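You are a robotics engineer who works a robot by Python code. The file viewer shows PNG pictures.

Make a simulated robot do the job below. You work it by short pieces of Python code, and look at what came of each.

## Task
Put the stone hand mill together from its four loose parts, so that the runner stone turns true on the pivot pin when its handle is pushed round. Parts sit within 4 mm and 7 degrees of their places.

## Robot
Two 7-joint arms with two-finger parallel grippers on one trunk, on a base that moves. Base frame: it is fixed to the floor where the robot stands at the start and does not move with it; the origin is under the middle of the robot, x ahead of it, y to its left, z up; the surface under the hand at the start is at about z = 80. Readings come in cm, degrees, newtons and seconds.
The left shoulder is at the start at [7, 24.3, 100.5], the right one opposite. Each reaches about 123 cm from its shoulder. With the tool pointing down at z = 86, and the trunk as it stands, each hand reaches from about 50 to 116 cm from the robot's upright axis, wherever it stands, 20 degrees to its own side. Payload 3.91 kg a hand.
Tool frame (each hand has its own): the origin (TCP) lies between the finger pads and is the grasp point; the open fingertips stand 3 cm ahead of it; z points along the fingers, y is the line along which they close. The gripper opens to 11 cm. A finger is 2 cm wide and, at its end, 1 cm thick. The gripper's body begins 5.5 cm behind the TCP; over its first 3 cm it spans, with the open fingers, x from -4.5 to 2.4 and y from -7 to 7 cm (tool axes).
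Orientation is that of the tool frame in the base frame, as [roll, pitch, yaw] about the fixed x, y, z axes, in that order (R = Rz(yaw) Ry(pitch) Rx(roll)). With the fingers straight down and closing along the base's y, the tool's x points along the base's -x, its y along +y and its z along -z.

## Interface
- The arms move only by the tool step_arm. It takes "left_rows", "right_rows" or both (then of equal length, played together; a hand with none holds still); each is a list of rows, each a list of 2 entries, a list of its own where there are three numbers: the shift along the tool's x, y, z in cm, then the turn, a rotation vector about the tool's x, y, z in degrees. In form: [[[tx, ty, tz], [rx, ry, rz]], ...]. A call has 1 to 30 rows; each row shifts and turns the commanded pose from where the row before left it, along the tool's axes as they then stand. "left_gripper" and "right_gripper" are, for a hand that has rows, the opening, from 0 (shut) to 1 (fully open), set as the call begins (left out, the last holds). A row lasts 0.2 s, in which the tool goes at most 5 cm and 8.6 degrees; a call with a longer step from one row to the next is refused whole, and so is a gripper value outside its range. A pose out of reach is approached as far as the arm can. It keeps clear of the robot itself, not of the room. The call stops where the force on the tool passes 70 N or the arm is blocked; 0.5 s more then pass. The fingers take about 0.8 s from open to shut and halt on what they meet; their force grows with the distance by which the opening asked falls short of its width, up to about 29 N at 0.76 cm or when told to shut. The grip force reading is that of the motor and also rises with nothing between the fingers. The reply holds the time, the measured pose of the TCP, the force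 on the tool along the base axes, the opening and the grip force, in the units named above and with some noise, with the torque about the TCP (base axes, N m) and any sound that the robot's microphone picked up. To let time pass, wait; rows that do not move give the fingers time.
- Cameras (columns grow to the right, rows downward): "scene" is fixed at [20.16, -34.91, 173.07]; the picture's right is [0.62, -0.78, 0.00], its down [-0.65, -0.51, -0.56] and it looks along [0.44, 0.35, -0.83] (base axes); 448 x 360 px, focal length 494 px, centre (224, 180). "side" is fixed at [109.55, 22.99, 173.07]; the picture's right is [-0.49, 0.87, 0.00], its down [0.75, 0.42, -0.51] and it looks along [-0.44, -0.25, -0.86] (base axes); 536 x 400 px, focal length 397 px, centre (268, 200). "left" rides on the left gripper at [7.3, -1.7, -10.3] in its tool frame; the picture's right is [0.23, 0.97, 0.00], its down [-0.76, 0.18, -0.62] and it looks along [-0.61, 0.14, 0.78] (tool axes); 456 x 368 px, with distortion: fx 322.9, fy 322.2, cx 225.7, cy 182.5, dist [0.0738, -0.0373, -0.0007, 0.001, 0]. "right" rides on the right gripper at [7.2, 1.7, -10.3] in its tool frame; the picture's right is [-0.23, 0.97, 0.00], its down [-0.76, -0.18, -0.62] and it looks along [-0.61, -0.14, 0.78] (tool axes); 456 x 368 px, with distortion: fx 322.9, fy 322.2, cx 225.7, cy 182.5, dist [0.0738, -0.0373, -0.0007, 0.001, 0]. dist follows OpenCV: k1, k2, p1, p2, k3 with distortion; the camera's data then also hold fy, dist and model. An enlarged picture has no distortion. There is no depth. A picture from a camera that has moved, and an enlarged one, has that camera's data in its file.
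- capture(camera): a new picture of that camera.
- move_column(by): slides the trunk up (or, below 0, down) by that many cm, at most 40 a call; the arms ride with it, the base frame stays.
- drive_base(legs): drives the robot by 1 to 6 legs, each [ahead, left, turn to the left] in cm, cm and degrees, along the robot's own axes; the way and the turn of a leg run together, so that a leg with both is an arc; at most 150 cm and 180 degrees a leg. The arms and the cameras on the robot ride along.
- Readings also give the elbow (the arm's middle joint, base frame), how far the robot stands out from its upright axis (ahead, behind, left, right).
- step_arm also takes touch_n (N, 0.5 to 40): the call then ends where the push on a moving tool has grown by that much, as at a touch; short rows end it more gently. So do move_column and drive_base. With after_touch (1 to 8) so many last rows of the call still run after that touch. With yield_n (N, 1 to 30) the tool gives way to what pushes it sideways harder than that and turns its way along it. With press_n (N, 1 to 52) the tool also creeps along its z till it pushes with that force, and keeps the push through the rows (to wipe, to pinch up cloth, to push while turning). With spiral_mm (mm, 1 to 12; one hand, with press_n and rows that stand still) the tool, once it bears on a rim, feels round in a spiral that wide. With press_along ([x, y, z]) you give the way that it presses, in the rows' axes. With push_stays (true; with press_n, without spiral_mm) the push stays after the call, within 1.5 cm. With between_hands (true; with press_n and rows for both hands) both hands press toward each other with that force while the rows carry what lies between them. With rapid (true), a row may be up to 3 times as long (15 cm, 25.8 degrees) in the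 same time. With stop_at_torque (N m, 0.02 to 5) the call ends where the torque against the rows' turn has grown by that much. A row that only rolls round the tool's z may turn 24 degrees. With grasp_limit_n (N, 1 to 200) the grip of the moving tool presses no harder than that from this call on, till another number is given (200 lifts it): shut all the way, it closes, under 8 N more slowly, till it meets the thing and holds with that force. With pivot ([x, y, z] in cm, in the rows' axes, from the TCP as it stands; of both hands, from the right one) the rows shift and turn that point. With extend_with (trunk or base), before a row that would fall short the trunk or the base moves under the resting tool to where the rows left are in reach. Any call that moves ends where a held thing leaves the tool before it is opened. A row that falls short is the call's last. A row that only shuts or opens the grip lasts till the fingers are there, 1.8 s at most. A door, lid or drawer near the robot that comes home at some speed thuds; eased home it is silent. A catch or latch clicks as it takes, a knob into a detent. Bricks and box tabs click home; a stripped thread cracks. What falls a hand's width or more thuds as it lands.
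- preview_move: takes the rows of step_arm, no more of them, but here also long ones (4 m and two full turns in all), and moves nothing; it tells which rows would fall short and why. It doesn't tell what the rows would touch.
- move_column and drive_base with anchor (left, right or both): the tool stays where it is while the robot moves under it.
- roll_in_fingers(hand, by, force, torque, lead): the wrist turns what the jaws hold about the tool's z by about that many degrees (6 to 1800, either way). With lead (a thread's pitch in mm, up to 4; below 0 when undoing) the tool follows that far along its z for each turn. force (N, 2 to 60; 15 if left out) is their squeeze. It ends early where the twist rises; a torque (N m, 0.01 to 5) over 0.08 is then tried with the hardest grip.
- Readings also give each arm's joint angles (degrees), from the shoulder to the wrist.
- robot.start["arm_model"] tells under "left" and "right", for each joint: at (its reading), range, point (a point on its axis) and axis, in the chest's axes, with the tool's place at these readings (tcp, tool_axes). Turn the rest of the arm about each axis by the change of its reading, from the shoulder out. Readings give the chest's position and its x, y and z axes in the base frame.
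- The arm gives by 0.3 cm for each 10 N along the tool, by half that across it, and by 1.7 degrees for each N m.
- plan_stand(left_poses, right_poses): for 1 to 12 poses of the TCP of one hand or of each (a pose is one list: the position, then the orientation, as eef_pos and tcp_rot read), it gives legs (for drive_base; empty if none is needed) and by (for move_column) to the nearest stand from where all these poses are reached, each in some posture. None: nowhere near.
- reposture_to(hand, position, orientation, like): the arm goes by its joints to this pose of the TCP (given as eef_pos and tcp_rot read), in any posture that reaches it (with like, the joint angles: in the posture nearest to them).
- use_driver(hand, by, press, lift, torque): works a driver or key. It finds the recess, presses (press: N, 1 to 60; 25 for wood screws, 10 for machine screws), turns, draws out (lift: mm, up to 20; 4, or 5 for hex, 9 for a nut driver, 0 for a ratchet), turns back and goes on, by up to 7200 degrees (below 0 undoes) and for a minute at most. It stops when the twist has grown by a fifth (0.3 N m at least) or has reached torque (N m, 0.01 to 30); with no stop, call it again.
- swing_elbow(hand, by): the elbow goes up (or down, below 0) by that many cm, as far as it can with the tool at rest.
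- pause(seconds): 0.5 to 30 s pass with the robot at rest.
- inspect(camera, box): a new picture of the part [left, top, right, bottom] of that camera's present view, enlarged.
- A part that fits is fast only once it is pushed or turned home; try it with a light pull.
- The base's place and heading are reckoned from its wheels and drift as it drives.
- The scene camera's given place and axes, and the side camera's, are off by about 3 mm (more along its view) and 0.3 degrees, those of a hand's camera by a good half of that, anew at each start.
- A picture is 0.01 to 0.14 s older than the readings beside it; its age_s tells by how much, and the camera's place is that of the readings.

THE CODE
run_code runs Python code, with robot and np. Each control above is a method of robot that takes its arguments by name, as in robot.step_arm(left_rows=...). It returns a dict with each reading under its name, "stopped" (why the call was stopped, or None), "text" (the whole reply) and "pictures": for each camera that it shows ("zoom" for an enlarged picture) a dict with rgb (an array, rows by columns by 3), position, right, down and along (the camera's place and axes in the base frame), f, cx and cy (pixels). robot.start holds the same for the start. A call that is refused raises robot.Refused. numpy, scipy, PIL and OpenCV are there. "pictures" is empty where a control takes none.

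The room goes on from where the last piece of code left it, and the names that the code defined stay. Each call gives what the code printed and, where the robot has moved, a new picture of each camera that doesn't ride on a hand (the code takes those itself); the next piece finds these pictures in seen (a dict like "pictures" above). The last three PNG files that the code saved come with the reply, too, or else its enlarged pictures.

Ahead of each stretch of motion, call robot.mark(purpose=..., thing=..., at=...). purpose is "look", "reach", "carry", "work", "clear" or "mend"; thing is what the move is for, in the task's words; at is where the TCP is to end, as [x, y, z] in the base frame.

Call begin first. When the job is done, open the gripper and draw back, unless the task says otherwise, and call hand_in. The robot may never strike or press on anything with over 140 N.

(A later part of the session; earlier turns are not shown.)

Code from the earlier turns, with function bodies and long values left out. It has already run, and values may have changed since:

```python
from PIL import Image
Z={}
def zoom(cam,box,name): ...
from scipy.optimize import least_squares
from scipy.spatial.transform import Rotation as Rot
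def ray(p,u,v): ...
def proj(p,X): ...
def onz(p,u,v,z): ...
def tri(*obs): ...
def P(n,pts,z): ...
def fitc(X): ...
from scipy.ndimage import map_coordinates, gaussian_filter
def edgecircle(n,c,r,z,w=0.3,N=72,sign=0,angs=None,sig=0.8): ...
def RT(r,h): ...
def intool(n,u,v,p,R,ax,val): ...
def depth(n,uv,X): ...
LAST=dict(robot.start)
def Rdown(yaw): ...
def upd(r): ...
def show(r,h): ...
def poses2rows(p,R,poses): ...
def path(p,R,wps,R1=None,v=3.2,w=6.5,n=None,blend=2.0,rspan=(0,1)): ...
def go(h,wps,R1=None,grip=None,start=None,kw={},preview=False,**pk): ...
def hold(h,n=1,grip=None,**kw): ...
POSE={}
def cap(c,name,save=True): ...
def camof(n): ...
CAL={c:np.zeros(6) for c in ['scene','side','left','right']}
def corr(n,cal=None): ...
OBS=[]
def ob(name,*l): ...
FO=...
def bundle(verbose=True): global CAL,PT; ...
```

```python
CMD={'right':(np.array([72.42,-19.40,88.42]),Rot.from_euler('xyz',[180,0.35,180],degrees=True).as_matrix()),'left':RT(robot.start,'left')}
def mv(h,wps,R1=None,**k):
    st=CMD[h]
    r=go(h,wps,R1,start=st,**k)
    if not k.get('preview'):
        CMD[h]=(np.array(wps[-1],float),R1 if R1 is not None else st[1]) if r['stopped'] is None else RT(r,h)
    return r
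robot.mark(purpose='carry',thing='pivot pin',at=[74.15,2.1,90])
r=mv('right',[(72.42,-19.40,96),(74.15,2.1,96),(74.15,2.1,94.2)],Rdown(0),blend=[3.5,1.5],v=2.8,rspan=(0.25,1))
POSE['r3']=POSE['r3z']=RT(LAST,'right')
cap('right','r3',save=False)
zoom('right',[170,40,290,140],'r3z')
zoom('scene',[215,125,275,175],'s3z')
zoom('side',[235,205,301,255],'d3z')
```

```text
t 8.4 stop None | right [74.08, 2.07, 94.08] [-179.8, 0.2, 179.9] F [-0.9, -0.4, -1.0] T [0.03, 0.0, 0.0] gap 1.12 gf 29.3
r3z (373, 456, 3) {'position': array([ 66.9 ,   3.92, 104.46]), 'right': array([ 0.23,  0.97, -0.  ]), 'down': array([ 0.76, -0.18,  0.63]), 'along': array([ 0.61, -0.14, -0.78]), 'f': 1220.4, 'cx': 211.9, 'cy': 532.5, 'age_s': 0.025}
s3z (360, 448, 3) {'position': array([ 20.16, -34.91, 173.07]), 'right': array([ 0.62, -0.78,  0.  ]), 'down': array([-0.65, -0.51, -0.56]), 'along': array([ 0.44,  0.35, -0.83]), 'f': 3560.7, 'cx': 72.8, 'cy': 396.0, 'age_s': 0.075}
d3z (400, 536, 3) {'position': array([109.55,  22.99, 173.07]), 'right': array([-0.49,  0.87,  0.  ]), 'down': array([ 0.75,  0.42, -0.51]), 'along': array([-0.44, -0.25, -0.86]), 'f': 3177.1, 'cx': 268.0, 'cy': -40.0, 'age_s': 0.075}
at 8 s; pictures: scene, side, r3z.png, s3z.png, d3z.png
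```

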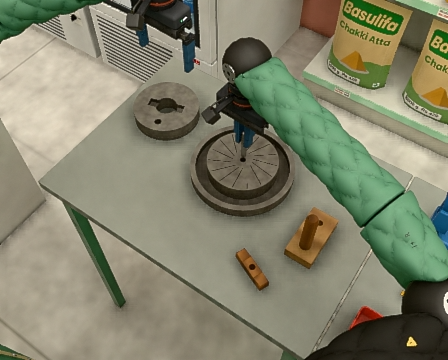

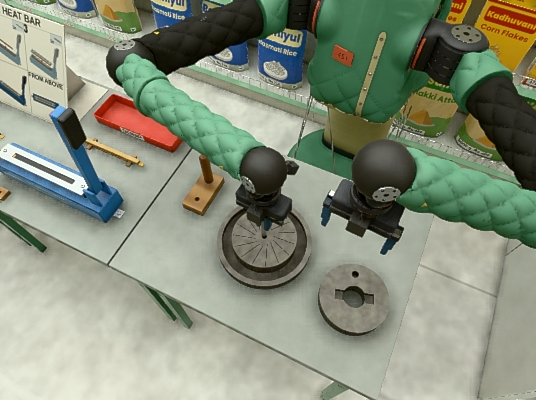

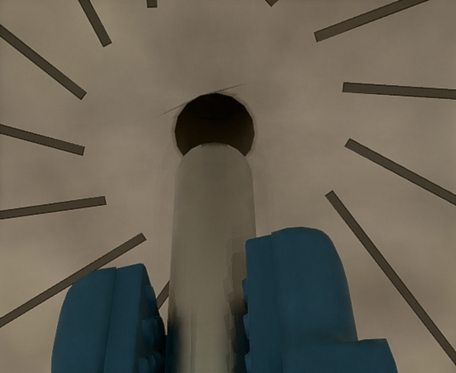

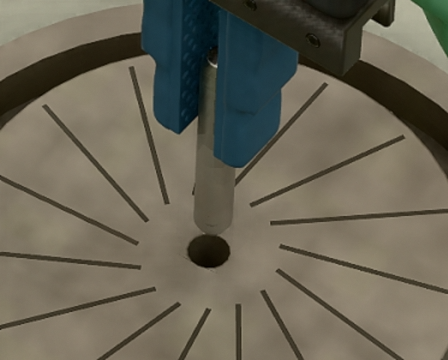

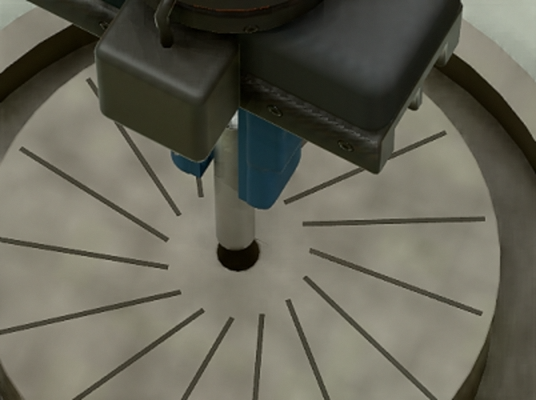

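```python
for n in ['s3z','d3z','r3z']: Z[n+'c']=corr(n)
H={}
for n,angs in [('s3z',np.arange(90,330,5)),('d3z',np.arange(-60,120,5)),('r3z',np.arange(80,280,5))]:
    H[n]=edgecircle(n+'c',[74.14,2.13],0.64,84.89,0.2,angs=angs,sign=1); print(n,H[n])
def planeoff(n,u,v,c,z):
    # horizontal offset of the ray from the vertical axis through c, across the view
    o,d=ray(Z[n+'c'],u,v); nn=np.array([-d[1],d[0]]);nn/=np.linalg.norm(nn)
    t=((c-o[:2])@d[:2])/(d[:2]@d[:2])
    return nn,(o[:2]-c)@nn,(o+t*d)[2]
def edges(n,v,u0,u1):
    g=gaussian_filter(Z[n]['rgb'].astype(float),0.8)[v-2:v+3].mean(0); d=np.linalg.norm(np.gradient(g,axis=0),axis=1)
    out=[]
    for u in (u0,u1):
        i=u-5+d[u-5:u+6].argmax(); a,b,c=d[i-1:i+2]; out.append(i+0.5*(a-c)/(a-2*b+c))
    return out
for n,l in [('s3z',[(212,194,233),(190,195,235),(175,196,236)]),('d3z',[(232,217,254),(215,216,253)]),('r3z',[(185,175,252),(215,173,254)])]:
    for v,a,b in l:
        e=edges(n,v,a,b); print(n,v,np.round(e,1),planeoff(n,np.mean(e),v,H[n][0],86))
print(onz(Z['s3zc'],212.5,235,86.5),onz(Z['d3zc'],236,250,86.5),onz(Z['r3zc'],214,143,86.5))
```

```text
s3z (array([74.13,  2.11]), np.float64(0.651), 0.008, 48)
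d3z (array([74.16,  2.13]), np.float64(0.653), 0.004, 36)
r3z (array([74.1 ,  2.36]), np.float64(0.65), 0.002, 40)
s3z 212 [193.1 232.7] (array([-0.56,  0.83]), np.float64(-0.07981023296512499), np.float64(86.8518433373345))
s3z 190 [191.9 233.8] (array([-0.57,  0.82]), np.float64(-0.043203562840271506), np.float64(87.9379585808751))
s3z 175 [194.7 238.3] (array([-0.56,  0.83]), np.float64(-0.12996712753148043), np.float64(88.67739217940861))
d3z 232 [215.6 254.7] (array([ 0.51, -0.86]), np.float64(0.06368330801809963), np.float64(86.26906541793065))
d3z 215 [215.  254.5] (array([ 0.51, -0.86]), np.float64(0.06553355850040567), np.float64(87.4493672210105))
r3z 185 [174.4 252.5] (array([0.23, 0.97]), np.float64(-0.008111120804004777), np.float64(87.02296562672026))
r3z 215 [172.8 254.7] (array([0.23, 0.97]), np.float64(-0.00298107735891487), np.float64(88.09127993185845))
[73.69  1.69 86.5 ] [74.8   2.44 86.5 ] [73.66  2.46 86.5 ]
at 8 s; pictures: none, as the robot has not moved
```

```python
p,R=CMD['right']
tgt=p+np.array([-0.08,0.03,0])
poses=[(tgt+[0,0,-d],R) for d in [0.5,1.0,1.4,1.8,2.2,2.7,3.2,3.6,4.0,4.3,4.6,4.9,5.2]]
r=upd(robot.step_arm(right_rows=poses2rows(p,R,poses),touch_n=8)); show(r,'right'); print(r['text'])
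zoom('scene',[215,125,275,175],'s4z')
zoom('right',[150,40,310,190],'r4z')
```

```text
t 11.1 stop stopped in row 11 (right hand): the force on the tool changed by as much as was asked; the commanded pose now lies on the row's line, as far along as the tool got | right [74.11, 2.14, 90.47] [-179.9, 0.0, 179.9] F [0.2, 1.2, 2.8] T [0.07, 0.0, -0.02] gap 1.12 gf 28.8
clock: 11.1
left_eef_pos: [73.49, 21.57, 107.42]
left_tcp_rot: [179.9, -0.1, -180.0]
left_force: [-0.7, -0.4, 0.2]
left_torque: [0.03, -0.03, 0.01]
left_finger_gap: 11.02
left_grip_force: 0.1
left_joint angles: [94.8, 43.9, -66.1, 102.9, 99.8, -115.4, 61.9]
left_elbow: [48.11, 59.3, 105.3]
right_eef_pos: [74.11, 2.14, 90.47]
right_tcp_rot: [-179.9, 0.0, 179.9]
right_force: [0.2, 1.2, 2.8]
right_torque: [0.07, 0.0, -0.02]
right_finger_gap: 1.12
right_grip_force: 28.8
right_joint angles: [94.0, 26.4, -83.9, 101.3, 94.5, -96.9, 75.4]
right_elbow: [56.62, -44.92, 104.03]
right joints allow a turn about the tool's z of: [100.0, -240.0]
trunk travel left (down, up): [-44.9, 49.1]
robot x, y, heading: [-0.12, -0.2, -0.2]
stands out: [79.8, 27.0, 68.9, 52.6]
chest position: [0.97, 0.19, 100.03]
chest axes: [[0.9999, 0.0, -0.0104], [0.0, 1.0, -0.0015], [0.0104, 0.0015, 0.9999]]
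stopped in row 11 (right hand): the force on the tool changed by as much as was asked; the commanded pose now lies on the row's line, as far along as the tool got
s4z (360, 448, 3) {'position': array([ 20.16, -34.91, 173.07]), 'right': array([ 0.62, -0.78,  0.  ]), 'down': array([-0.65, -0.51, -0.56]), 'along': array([ 0.44,  0.35, -0.83]), 'f': 3560.7, 'cx': 72.8, 'cy': 396.0, 'age_s': 0.105}
r4z (373, 456, 3) {'position': array([ 66.88,   3.72, 100.96]), 'right': array([ 0.23,  0.97, -0.  ]), 'down': array([ 0.76, -0.18,  0.62]), 'along': array([ 0.61, -0.14, -0.78]), 'f': 810.5, 'cx': 217.4, 'cy': 353.6, 'age_s': 0.022}
at 11 s; pictures: scene, side, s4z.png, r4z.png
```

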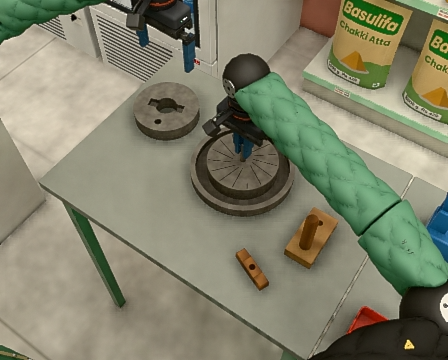

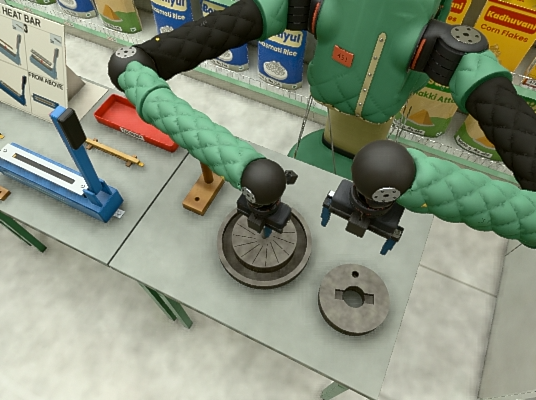

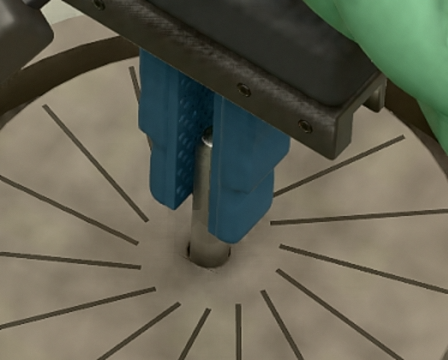

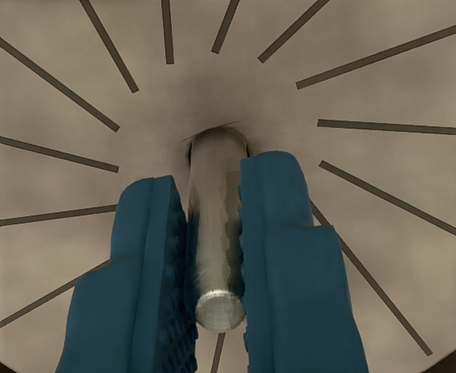

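```python
a=Z['r3z']['rgb'][80:180,165:265].astype(float)
Image.fromarray(np.clip(a*6,0,255).astype(np.uint8)).resize((700,700),Image.BICUBIC).save('tmp.png')
c=H['r3z'][0]
for z in [84.89,83,82.5,82.4,82,81.5]:
    print(z,proj(Z['r3zc'],[c[0]+0.65*0.973,c[1]-0.65*0.23,z]))
print(Z['r3z']['rgb'][90:145,205:225].astype(float).mean((1,2)).round(1))
```

```text
84.89 [[213.83 170.76]]
83 [[213.92 129.24]]
82.5 [[213.94 119.18]]
82.4 [[213.94 117.2 ]]
82 [[213.96 109.45]]
81.5 [[213.98 100.06]]
[87.6 83.6 77.2 51.1 16.6  3.8  4.6  4.5  5.   4.9  4.6  4.8  4.5  4.2
  3.7  3.8  3.6  3.9  4.   3.6  3.9  3.9  4.3  4.4  4.6  4.9  4.6  4.4
  3.4  3.6  4.7  5.8  6.2  6.5  7.2  8.   8.4  8.7  9.   9.7  9.6 10.
 10.3 10.4 11.  10.8 11.2 11.9 12.6 12.8 13.2 12.7 18.2 33.4 45.5]
at 11 s; pictures: tmp.png
```

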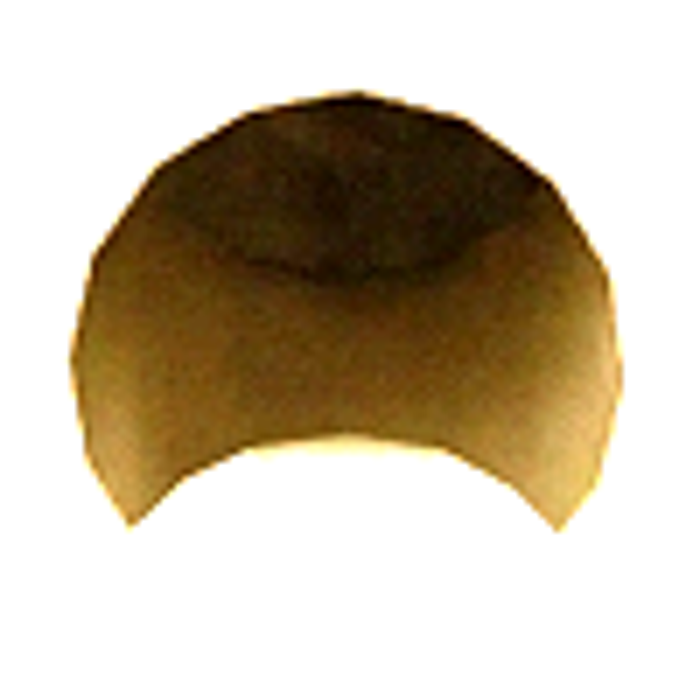

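```python
CMD['right']=(np.array([74.09,2.13,90.42]),Rdown(0))
robot.mark(purpose='clear',thing='pivot pin',at=[74.1,2.1,95])
r=hold('right',2,grip=0.4)
robot.mark(purpose='reach',thing='rynd (wooden cross bar)',at=[55.9,-13.95,88])
r=mv('right',[(74.09,2.13,97.5),(55.9,-13.95,96),(55.9,-13.95,88)],Rdown(70.1),blend=[3,5],v=3.4,rspan=(0.12,0.9))
POSE['r5']=POSE['r5z']=RT(LAST,'right')
cap('right','r5')
zoom('scene',[215,125,275,175],'s5z')
zoom('side',[235,205,301,255],'d5z')
```

```text
t 12.8 stop None | right [74.05, 2.29, 90.52] [-179.9, 0.0, 179.9] F [0.5, 0.3, 0.2] T [0.03, 0.03, 0.02] gap 4.4 gf 0.2
t 17.5 stop None | right [55.77, -13.91, 88.27] [180.0, -0.1, -110.0] F [-0.2, 0.2, -0.4] T [0.05, 0.0, 0.0] gap 4.4 gf 0.0
s5z (360, 448, 3) {'position': array([ 20.16, -34.91, 173.07]), 'right': array([ 0.62, -0.78,  0.  ]), 'down': array([-0.65, -0.51, -0.56]), 'along': array([ 0.44,  0.35, -0.83]), 'f': 3560.7, 'cx': 72.8, 'cy': 396.0, 'age_s': 0.064}
d5z (400, 536, 3) {'position': array([109.55,  22.99, 173.07]), 'right': array([-0.49,  0.87,  0.  ]), 'down': array([ 0.75,  0.42, -0.51]), 'along': array([-0.44, -0.25, -0.86]), 'f': 3177.1, 'cx': 268.0, 'cy': -40.0, 'age_s': 0.065}
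at 18 s; pictures: scene, side, r5.png, s5z.png, d5z.png
```

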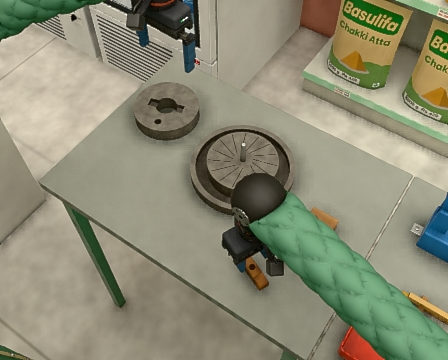

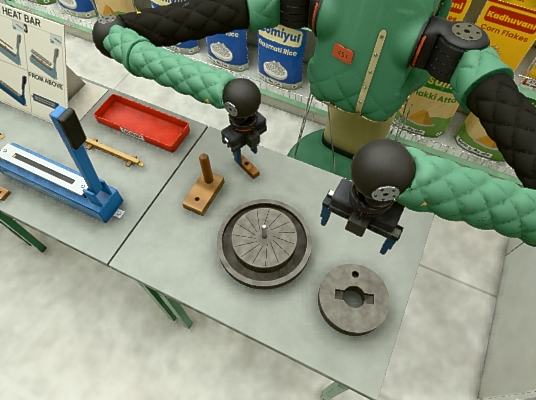

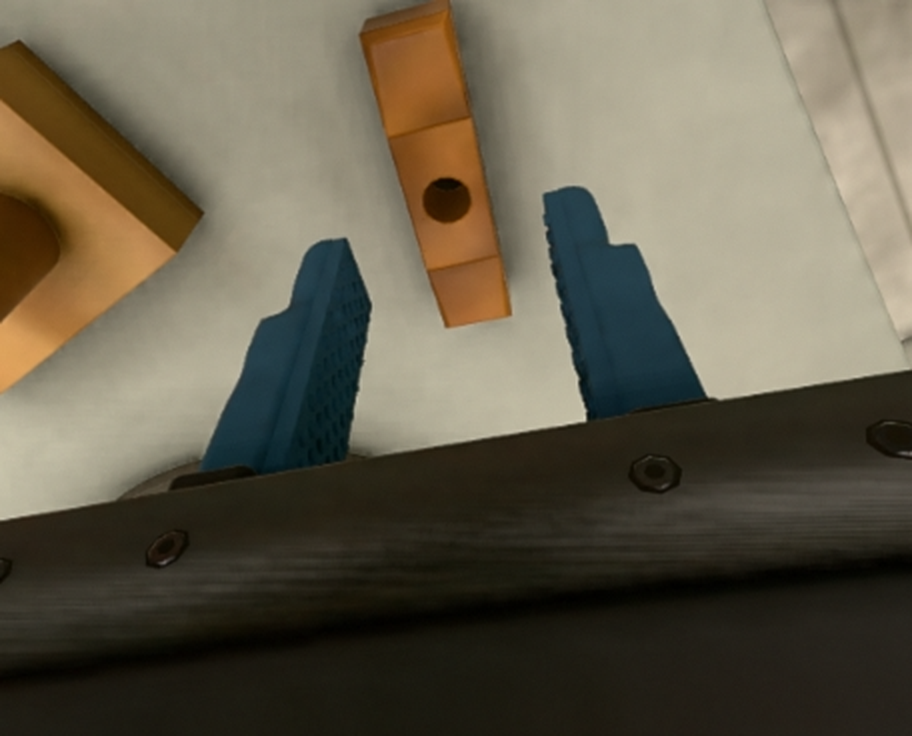

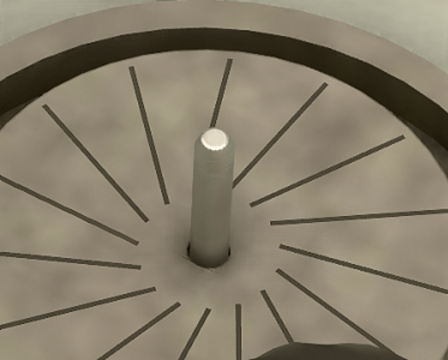

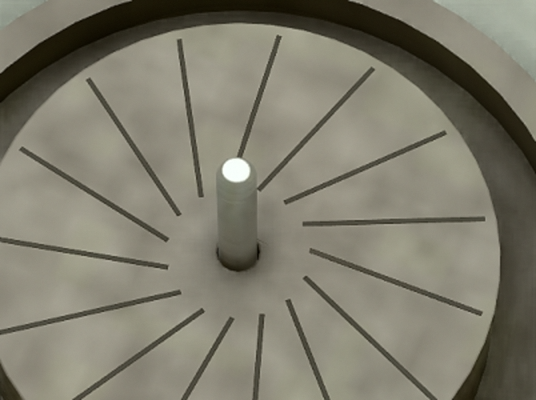

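```python
def C(n): Z[n+'c']=corr(n); return n+'c'
print('pin top',tri((C('s5z'),214.5,139),(C('d5z'),236,170)))
p,R=POSE['r2']
print([intool(C('r2z'),u,v,p,R,0,0.95) for u,v in [(241,118),(262,112),(298,112),(311,135),(320,188),(342,189),(352,240),(383,372)]])
print([intool(C('r2z'),u,v,p,R,0,0.95) for u,v in [(170,136),(127,141),(108,170),(101,230),(68,243),(35,372)]])
RC=np.array([76.69,27.24]); phi=45.0
u=np.array([np.cos(np.radians(phi)),np.sin(np.radians(phi))])
G=np.r_[RC+5.2*u,83.4]; print(G)
CMD['left']=(np.array([73.55,21.45,107.47]),Rdown(0))
print(mv('left',[G+[0,0,13],G+[0,0,5]],Rdown(phi-90),preview=True))
print(robot.plan_stand(left_poses=[[list(G),[180,0,180+phi-90]],[[74.14+5.2*u[0],2.13+5.2*u[1],88.3],[180,0,180+phi-90]]]))
```

```text
pin top (array([74.14,  2.11, 90.39]), array([0., 0.]))
[array([0.95, 0.74, 3.39]), array([0.95, 1.12, 3.45]), array([0.95, 1.72, 3.15]), array([0.95, 1.87, 2.21]), array([0.95, 1.85, 0.5 ]), array([0.95, 2.15, 0.35]), array([ 0.95,  2.13, -0.99]), array([ 0.95,  2.15, -3.6 ])]
[array([ 0.95, -0.52,  3.27]), array([ 0.95, -1.31,  3.44]), array([ 0.95, -1.56,  2.48]), array([ 0.95, -1.47,  0.55]), array([ 0.95, -1.97,  0.37]), array([ 0.95, -1.98, -2.55])]
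[80.37 30.92 83.4 ]
every row is in reach
Traceback (most recent call last):
  File "code18", line 12, in <module>
    print(robot.plan_stand(left_poses=[[list(G),[180,0,180+phi-90]],[[74.14+5.2*u[0],2.13+5.2*u[1],88.3],[180,0,180+phi-90]]]))
          ~~~~~~~~~~~~~~~~^^^^^^^^^^^^^^^^^^^^^^^^^^^^^^^^^^^^^^^^^^^^^^^^^^^^^^^^^^^^^^^^^^^^^^^^^^^^^^^^^^^^^^^^^^^^^^^^^^^^
Refused: a pose must be a list of 6 entries
at 18 s; pictures: scene, side
```

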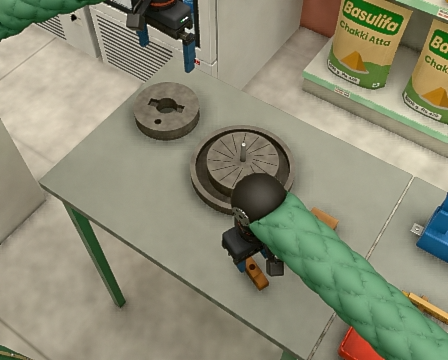

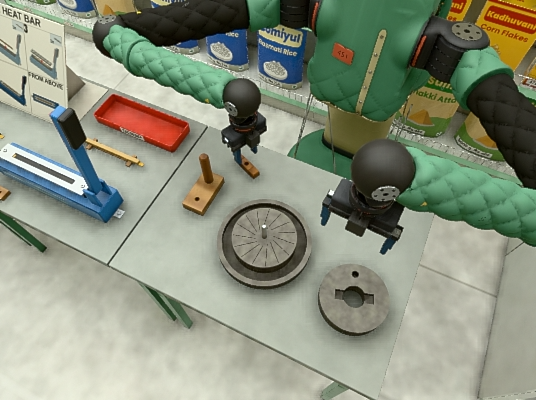

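```python
robot.mark(purpose='reach',thing='runner stone',at=list(map(float,G)))
r=mv('left',[G+[0,0,13],G+[0,0,4.6]],Rdown(phi-90),grip=0.72,blend=6,rspan=(0,0.85))
POSE['l6']=POSE['l6z']=RT(LAST,'left')
cap('left','l6')
zoom('scene',[130,70,210,145],'s6z')
```

```text
t 21.0 stop None | left [80.15, 31.03, 88.14] [-179.9, -0.2, 134.7] F [0.5, 0.3, -1.0] T [0.01, -0.02, -0.02] gap 7.89 gf 0.1
s6z (360, 448, 3) {'position': array([ 20.16, -34.91, 173.07]), 'right': array([ 0.62, -0.78,  0.  ]), 'down': array([-0.65, -0.51, -0.56]), 'along': array([ 0.44,  0.35, -0.83]), 'f': 2373.8, 'cx': 483.2, 'cy': 528.0, 'age_s': 0.105}
at 21 s; pictures: scene, side, l6.png, s6z.png
```

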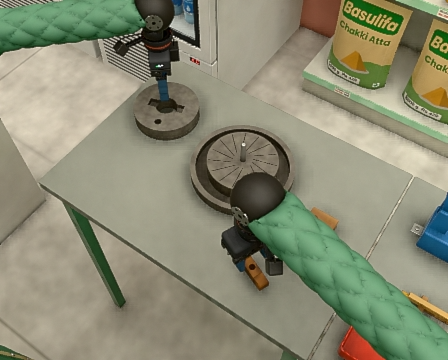

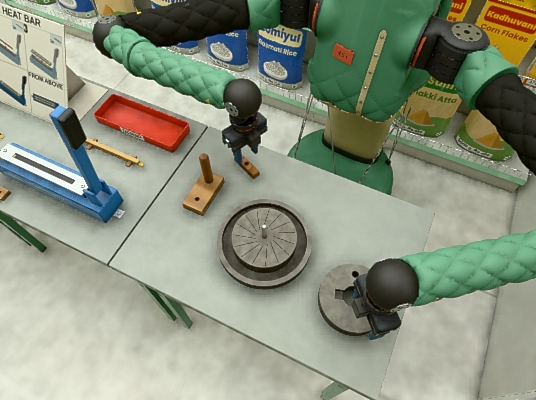

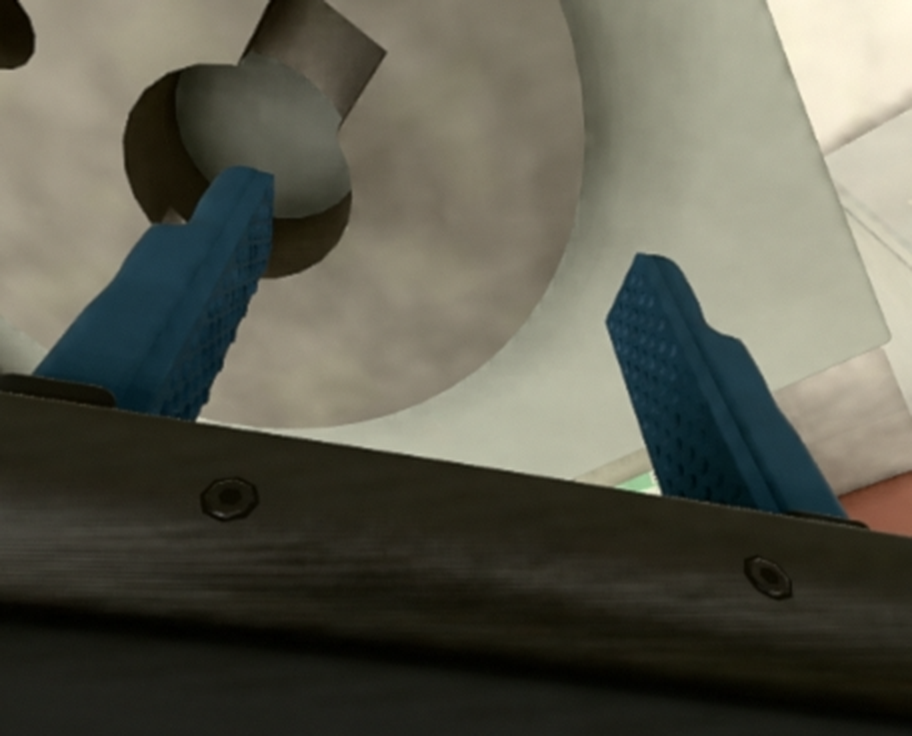

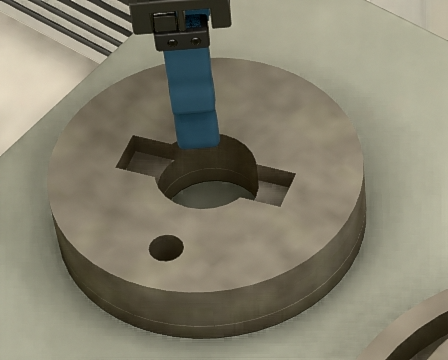

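```python
n=C('l6'); p,R=POSE['l6']
e=edgecircle(n,RC,2.59,83.47,0.35,angs=np.r_[np.arange(-20,80,4),np.arange(145,260,4)]); print('eye',e, R.T@(np.r_[e[0],83.47]-p))
o=edgecircle(n,RC,8.0,83.47,0.35,angs=np.arange(-25,85,2)); print('outer',o)
print('outer r from eye centre',np.linalg.norm(onz(Z[n],289,105,83.47)[:2]-e[0]))
print('fingers',[intool(n,u_,v_,p,R,2,3.0) for u_,v_ in [(136.5,87.5),(318,126.5),(302.7,160)]])
print('scene finger',onz(Z[C('s6z')],197,149,85.2))
```

```text
eye (array([76.58, 27.05]), np.float64(2.607), 0.007, 49) [-0.33 -5.33  4.68]
outer (array([76.56, 27.06]), np.float64(8.085), 0.011, 54)
outer r from eye centre 8.144056176339266
fingers [array([ 0.81, -4.28,  3.  ]), array([0.85, 3.85, 3.  ]), array([-1.04,  3.88,  3.  ])]
scene finger [76.38 27.31 85.2 ]
at 21 s; pictures: none, as the robot has not moved
```

```python
CMD['left']=(np.array([80.17,31.02,88.1]),Rdown(phi-90.15))
r=mv('left',[G],Rdown(phi-90),v=2.0)
r=hold('left',1,grip=0.0)
POSE['l7']=RT(LAST,'left')
cap('left','l7')
```

```text
t 22.2 stop None | left [80.41, 31.0, 83.24] [-179.8, -0.3, 134.7] F [0.2, -0.1, 0.1] T [0.0, 0.02, 0.01] gap 7.89 gf 0.1
t 23.4 stop None | left [80.42, 30.97, 83.29] [-179.9, -0.2, 135.1] F [0.8, -2.0, 0.9] T [0.04, -0.11, -0.02] gap 5.67 gf 28.9
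at 23 s; pictures: scene, side, l7.png
```

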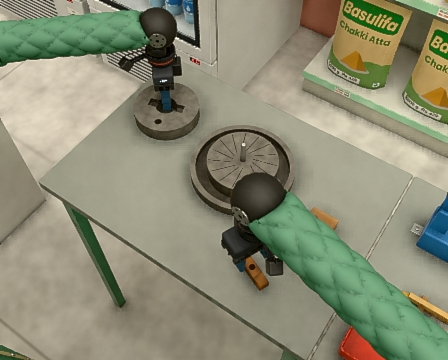

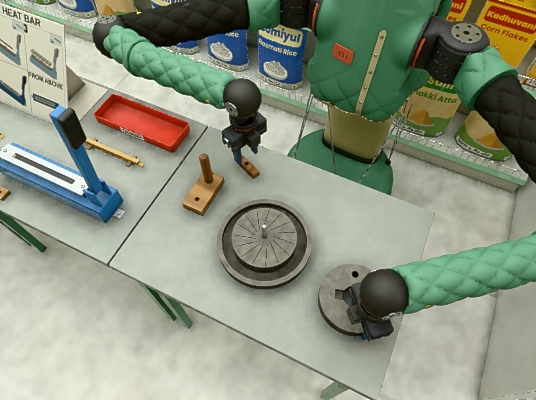

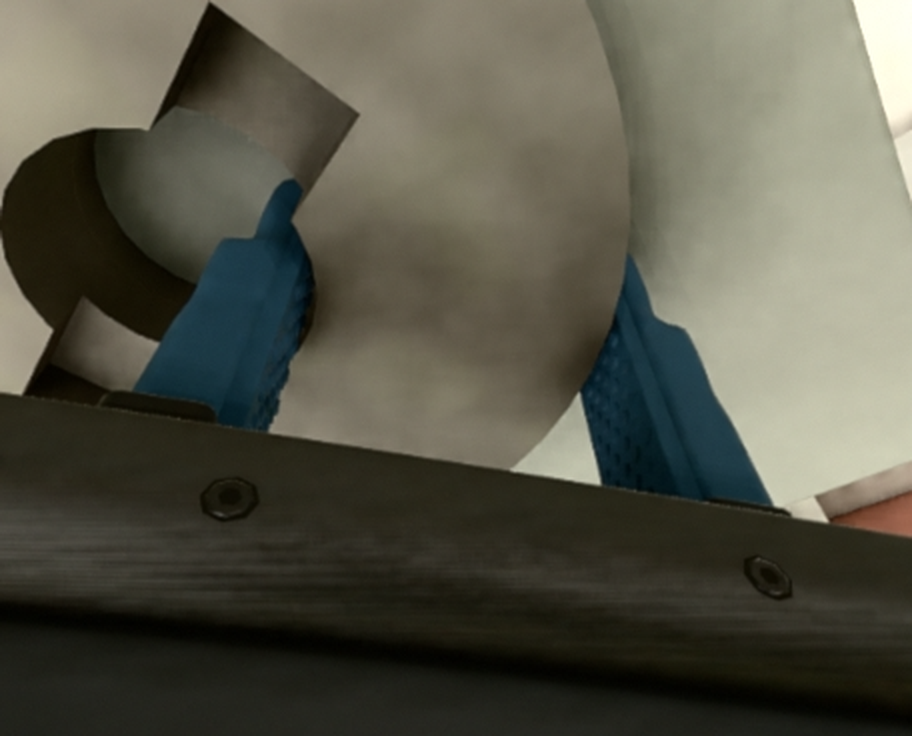

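```python
robot.mark(purpose='carry',thing='runner stone',at=[77.85,5.85,88.3])
r=mv('left',[G+[0,0,3.0]],Rdown(phi-90),n=6)
POSE['l8']=RT(LAST,'left')
cap('left','l8')
zoom('scene',[128,68,208,143],'s8z')
zoom('side',[305,250,405,345],'d8z')
```

```text
t 25.0 stop None | left [80.33, 30.95, 86.38] [179.5, 0.1, 135.1] F [0.6, 0.0, -16.3] T [0.59, -0.54, 0.01] gap 5.67 gf 28.1
s8z (360, 448, 3) {'position': array([ 20.16, -34.91, 173.07]), 'right': array([ 0.62, -0.78,  0.  ]), 'down': array([-0.65, -0.51, -0.56]), 'along': array([ 0.44,  0.35, -0.83]), 'f': 2373.8, 'cx': 492.8, 'cy': 537.6, 'age_s': 0.097}
d8z (400, 536, 3) {'position': array([109.55,  22.99, 173.07]), 'right': array([-0.49,  0.87,  0.  ]), 'down': array([ 0.75,  0.42, -0.51]), 'along': array([-0.44, -0.25, -0.86]), 'f': 1672.2, 'cx': -98.3, 'cy': -210.5, 'age_s': 0.097}
at 25 s; pictures: scene, side, l8.png, s8z.png, d8z.png
```

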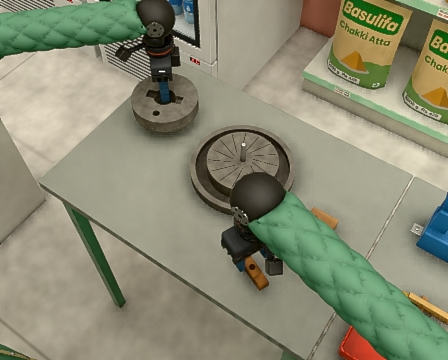

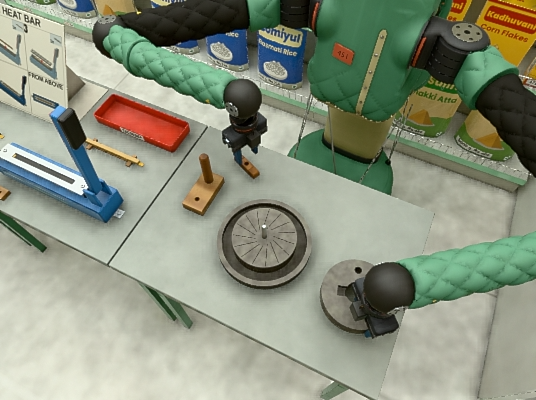

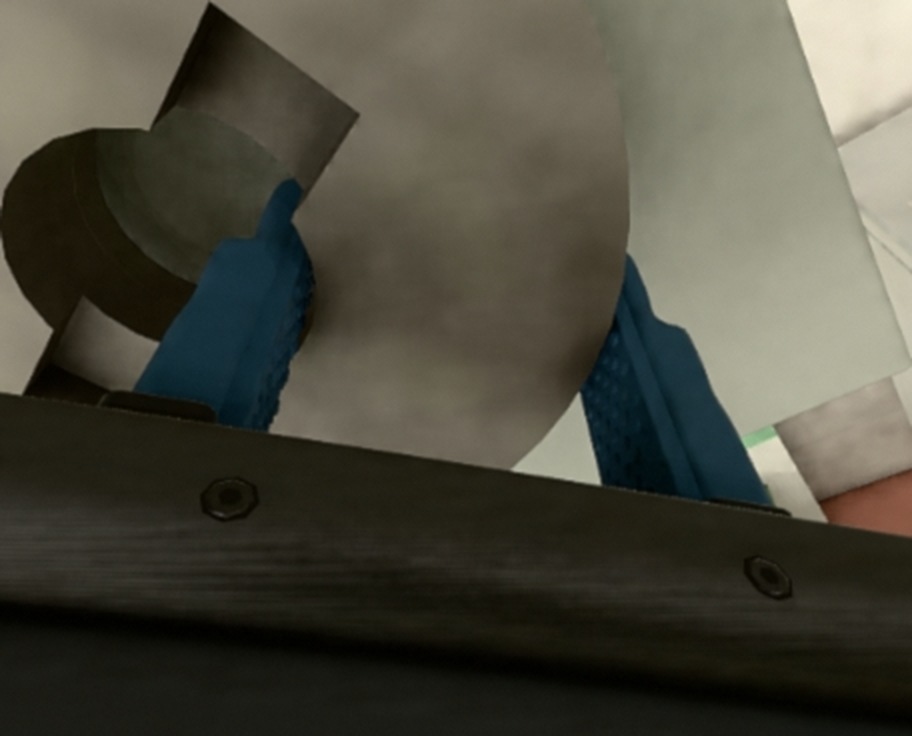

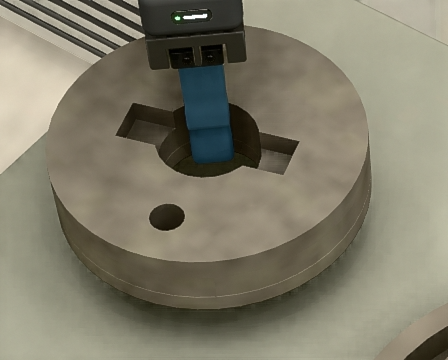

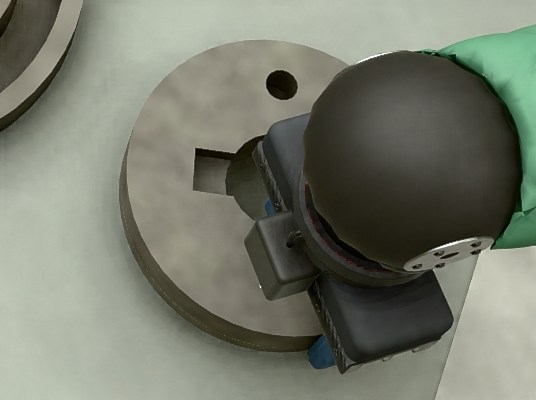

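```python
for n in ['s8z','d8z']:
    print(n,edgecircle(C(n),[76.65,27.25],8.0,86.5,0.4,angs=np.arange(140,380,3) if n[0]=='s' else np.arange(200,350,3)),edgecircle(C(n),[71.6,25.3],0.85,86.5,0.35))
BC=np.array([74.14,2.12])
T=np.r_[BC+5.32*u,91.6]
Rl=Rdown(phi-90)@Rot.from_rotvec(np.radians([0.4,0,0])).as_matrix()
print(Rot.from_matrix(Rl).as_euler('xyz',degrees=True))
r=mv('left',[[G[0],G[1],96.2],[T[0],T[1],96.2],T],Rl,v=2.4,blend=[4,2])
POSE['l9']=RT(LAST,'left')
cap('left','l9')
zoom('scene',[200,100,285,180],'s9z')
zoom('side',[215,180,315,275],'d9z')
```

```text
s8z (array([76.58, 27.31]), np.float64(8.014), 0.02, 77) (array([71.52, 25.37]), np.float64(0.861), 0.01, 72)
d8z (array([76.73, 27.34]), np.float64(7.954), 0.008, 49) (array([71.68, 25.47]), np.float64(0.852), 0.008, 72)
[-179.6    0.   135. ]
t 29.6 stop None | left [77.95, 5.73, 91.54] [-179.8, -0.1, 135.2] F [-0.7, 0.6, -15.5] T [0.53, -0.53, -0.03] gap 5.67 gf 29.4
s9z (360, 448, 3) {'position': array([ 20.16, -34.91, 173.07]), 'right': array([ 0.62, -0.78,  0.  ]), 'down': array([-0.65, -0.51, -0.56]), 'along': array([ 0.44,  0.35, -0.83]), 'f': 2225.5, 'cx': 140.8, 'cy': 360.0, 'age_s': 0.08}
d9z (400, 536, 3) {'position': array([109.55,  22.99, 173.07]), 'right': array([-0.49,  0.87,  0.  ]), 'down': array([ 0.75,  0.42, -0.51]), 'along': array([-0.44, -0.25, -0.86]), 'f': 1672.2, 'cx': 280.6, 'cy': 84.2, 'age_s': 0.08}
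at 30 s; pictures: scene, side, l9.png, s9z.png, d9z.png
```

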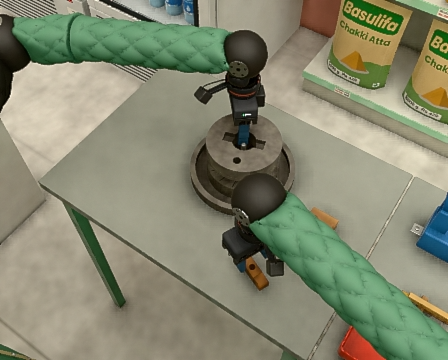

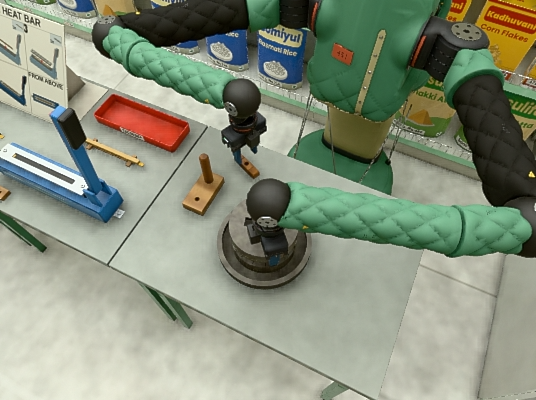

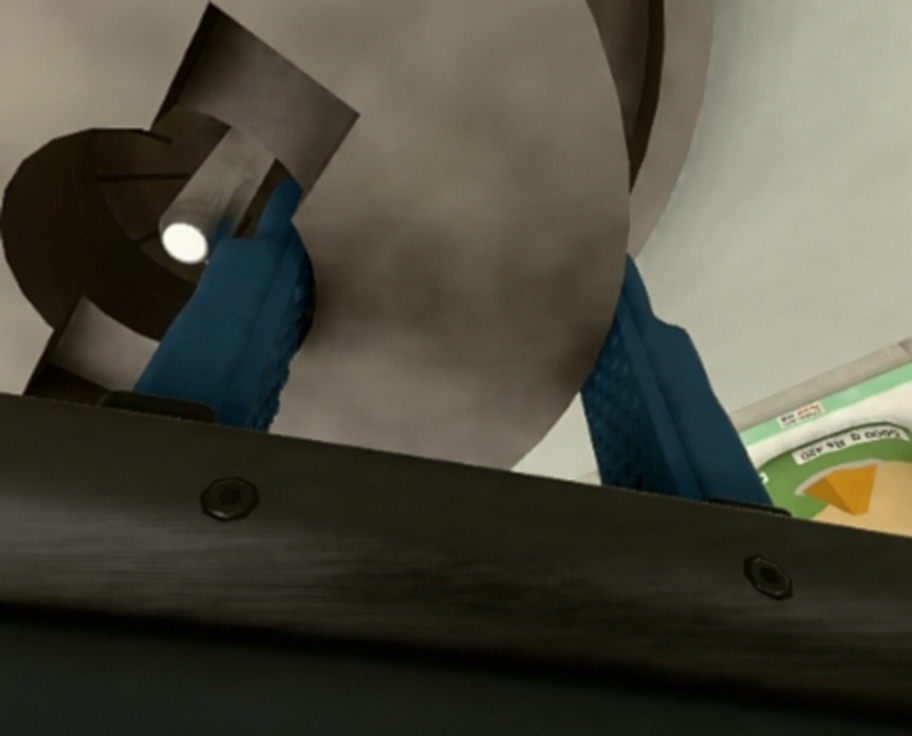

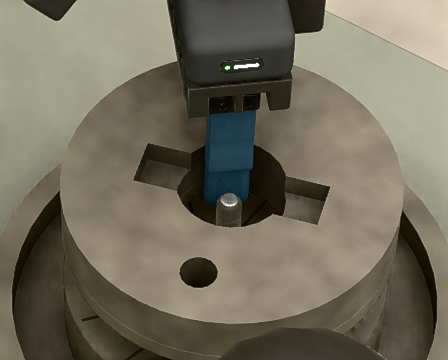

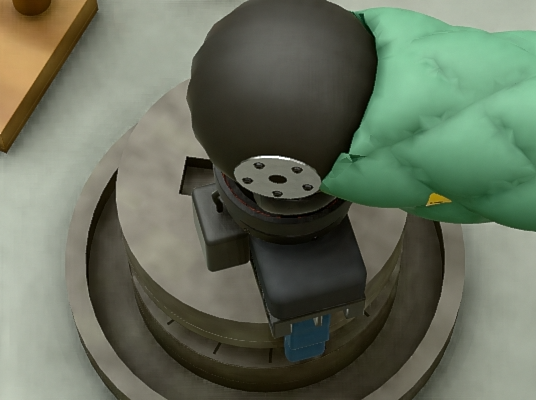

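```python
for z in (91.6,91.7,91.8):
    print(z,edgecircle(C('s9z'),[74.25,2.2],8.0,z,0.4,angs=np.arange(100,350,3)),edgecircle(C('d9z'),[74.25,2.2],8.0,z,0.4,angs=np.r_[np.arange(240,375,2),np.arange(70,100,2)]))
print('pin',onz(Z['s9zc'],229.5,199.5,90.39))
p,R=POSE['l9']; n=C('l9')
print('pin by hand cam',onz(Z[n],92.2,121,90.39), R.T@(onz(Z[n],92.2,121,90.39)-p))
e=edgecircle(n,[74.25,2.2],2.59,91.7,0.35,angs=np.arange(140,265,4)); print('eye',e)
o=edgecircle(n,[74.25,2.2],8.0,91.7,0.35,angs=np.arange(10,85,2)); print('outer',o)
print('slot',onz(Z[n],104.5,1,91.7),onz(Z[n],179,57,91.7))
print([intool(n,u_,v_,p,R,0,0.85) for u_,v_ in [(111,119.5),(100,140),(68,193)]])
```

```text
91.6 (array([74.17,  2.08]), np.float64(7.982), 0.007, 77) (array([74.2 ,  2.07]), np.float64(8.004), 0.007, 65)
91.7 (array([74.1 ,  2.03]), np.float64(7.972), 0.007, 77) (array([74.25,  2.1 ]), np.float64(7.994), 0.007, 65)
91.8 (array([74.04,  1.99]), np.float64(7.962), 0.007, 77) (array([74.29,  2.12]), np.float64(7.984), 0.008, 65)
pin [74.13  2.09 90.39]
pin by hand cam [74.02  2.08 90.39] [ 0.21 -5.36  1.17]
eye (array([74.07,  2.15]), np.float64(2.592), 0.007, 21)
outer (array([74.06,  2.18]), np.float64(8.018), 0.012, 33)
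slot [71.4  5.9 91.7] [73.59  6.72 91.7 ]
[array([ 0.85, -4.49,  0.49]), array([ 0.85, -4.46, -0.92]), array([ 0.85, -4.47, -3.59])]
at 30 s; pictures: none, as the robot has not moved
```

```python
p,R=CMD['left']
tgt=p+np.array([0.0,0.10,0])
poses=[(tgt+[0,0,-d],R) for d in [0.4,0.9,1.4,1.9,2.3,2.6,2.85,3.05,3.2,3.35,3.5,3.65,3.8,3.95]]
r=upd(robot.step_arm(left_rows=poses2rows(p,R,poses),touch_n=14)); show(r,'left')
POSE['l10']=RT(LAST,'left')
cap('left','l10')
zoom('scene',[200,110,285,190],'s10z')
zoom('side',[215,185,315,280],'d10z')
```

```text
t 32.9 stop stopped in row 14 (left hand): the force on the tool changed by as much as was asked; the commanded pose now lies on the row's line, as far along as the tool got | left [78.04, 5.75, 88.33] [-179.8, -0.2, 135.2] F [1.0, -1.5, -12.3] T [0.66, -0.7, -0.04] gap 5.67 gf 29.7
s10z (360, 448, 3) {'position': array([ 20.16, -34.91, 173.07]), 'right': array([ 0.62, -0.78,  0.  ]), 'down': array([-0.65, -0.51, -0.56]), 'along': array([ 0.44,  0.35, -0.83]), 'f': 2225.5, 'cx': 140.8, 'cy': 315.0, 'age_s': 0.054}
d10z (400, 536, 3) {'position': array([109.55,  22.99, 173.07]), 'right': array([-0.49,  0.87,  0.  ]), 'down': array([ 0.75,  0.42, -0.51]), 'along': array([-0.44, -0.25, -0.86]), 'f': 1672.2, 'cx': 280.6, 'cy': 63.2, 'age_s': 0.054}
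at 33 s; pictures: scene, side, l10.png, s10z.png, d10z.png
```

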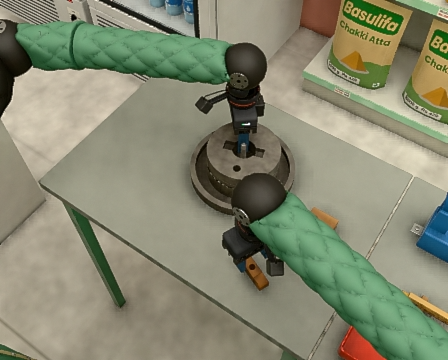

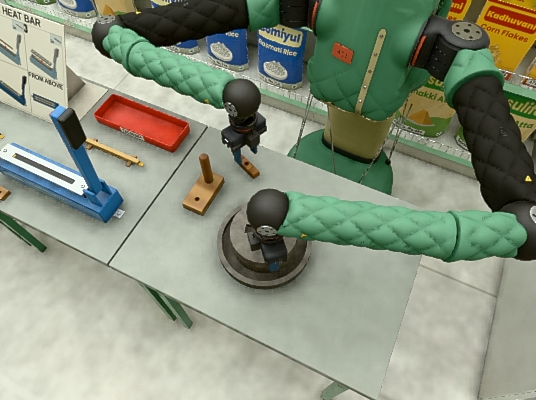

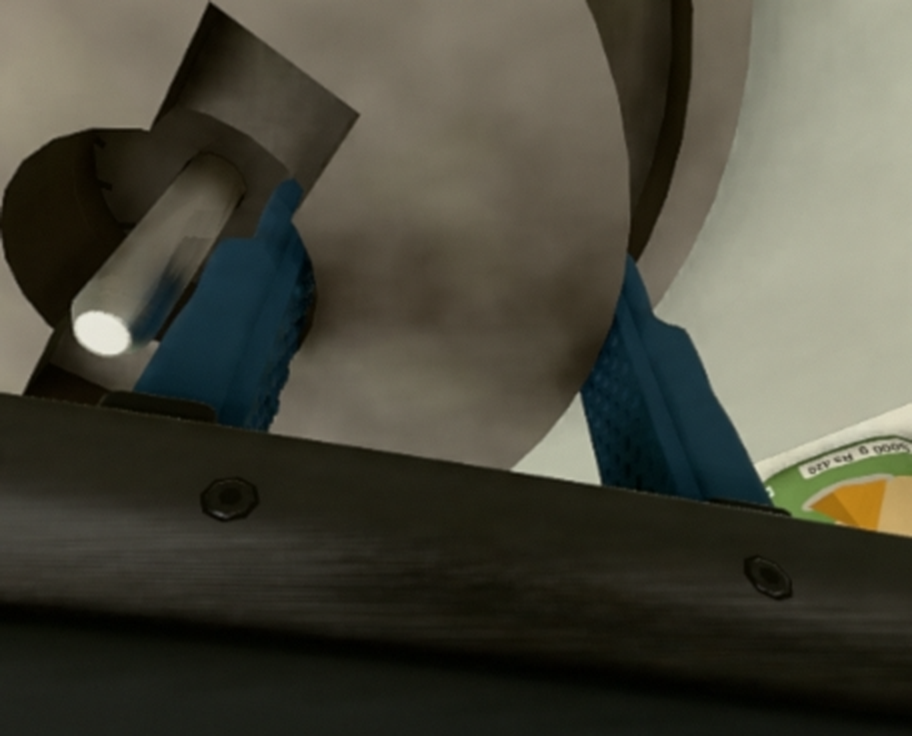

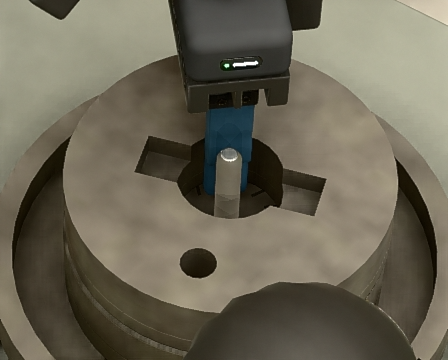

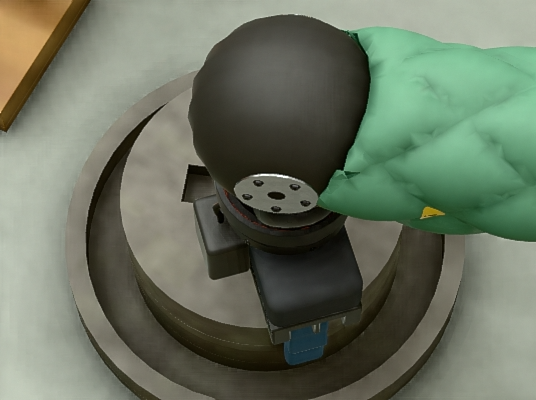

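```python
for z in (88.35,88.45):
    print(z,edgecircle(C('s10z'),[74.25,2.2],8.0,z,0.4,angs=np.r_[np.arange(100,210,3),np.arange(270,350,3)]),edgecircle(C('d10z'),[74.25,2.2],8.0,z,0.4,angs=np.r_[np.arange(240,375,2),np.arange(70,100,2)]))
print('pin',onz(Z['s10zc'],229.5,154.5,90.39))
p,R=POSE['l10']; n=C('l10')
print('pin by hand cam',onz(Z[n],51,166,90.39), R.T@(onz(Z[n],51,166,90.39)-p))
print('eye',edgecircle(n,[74.25,2.2],2.59,88.4,0.35,angs=np.arange(140,245,4)))
```

```text
88.35 (array([74.47,  2.24]), np.float64(7.996), 0.007, 57) (array([74.33,  2.12]), np.float64(8.025), 0.007, 76)
88.45 (array([74.41,  2.2 ]), np.float64(7.987), 0.007, 57) (array([74.37,  2.15]), np.float64(8.016), 0.007, 76)
pin [74.13  2.09 90.39]
pin by hand cam [73.97  2.   90.39] [ 0.25 -5.54 -2.04]
eye (array([74.27,  2.05]), np.float64(2.652), 0.008, 16)
at 33 s; pictures: none, as the robot has not moved
```

```python
p,R=np.zeros(3),CMD['left'][1]
poses=[(np.array(q),R) for q in [(-0.1,0.01,0.03),(-0.18,0.02,0.0),(-0.18,0.02,-0.12),(-0.18,0.02,-0.25)]]
r=upd(robot.step_arm(left_rows=poses2rows(p,R,poses))); show(r,'left')
POSE['l11']=RT(LAST,'left')
cap('left','l11',save=False)
zoom('scene',[200,110,285,190],'s11z')
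zoom('side',[215,185,315,280],'d11z')
for z in (88.35,88.45):
    print(z,edgecircle(C('s11z'),[74.25,2.2],8.0,z,0.4,angs=np.r_[np.arange(100,210,3),np.arange(270,350,3)]),edgecircle(C('d11z'),[74.25,2.2],8.0,z,0.4,angs=np.r_[np.arange(240,375,2),np.arange(70,100,2)]))
def bright(n,thr=235,box=None):
    g=Z[n]['rgb'].min(2)>thr
    if box: 
        m=np.zeros_like(g); m[box[1]:box[3],box[0]:box[2]]=1; g&=m
    v_,u_=np.nonzero(g); return u_.mean(),v_.mean()
p,R=POSE['l11']; n=C('l11'); uv=bright('l11',215,[20,130,90,200]); print(uv,R.T@(onz(Z[n],*uv,90.39)-p))
```

```text
t 33.7 stop None | left [77.85, 5.73, 88.49] [-179.8, 0.0, 135.1] F [1.3, -1.9, -8.5] T [0.71, -0.67, -0.02] gap 5.67 gf 28.7
s11z (360, 448, 3) {'position': array([ 20.16, -34.91, 173.07]), 'right': array([ 0.62, -0.78,  0.  ]), 'down': array([-0.65, -0.51, -0.56]), 'along': array([ 0.44,  0.35, -0.83]), 'f': 2225.5, 'cx': 140.8, 'cy': 315.0, 'age_s': 0.081}
d11z (400, 536, 3) {'position': array([109.55,  22.99, 173.07]), 'right': array([-0.49,  0.87,  0.  ]), 'down': array([ 0.75,  0.42, -0.51]), 'along': array([-0.44, -0.25, -0.86]), 'f': 1672.2, 'cx': 280.6, 'cy': 63.2, 'age_s': 0.081}
88.35 (array([74.2 ,  2.26]), np.float64(7.999), 0.01, 57) (array([74.08,  2.14]), np.float64(8.014), 0.006, 77)
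88.45 (array([74.13,  2.21]), np.float64(7.99), 0.011, 57) (array([74.12,  2.17]), np.float64(8.005), 0.006, 77)
code27:15: RuntimeWarning: Mean of empty slice.
  v_,u_=np.nonzero(g); return u_.mean(),v_.mean()
numpy/_core/_methods.py:144: RuntimeWarning: invalid value encountered in scalar divide
  ret = ret.dtype.type(ret / rcount)
(np.float64(nan), np.float64(nan)) [nan nan nan]
at 34 s; pictures: scene, side, s11z.png, d11z.png
```

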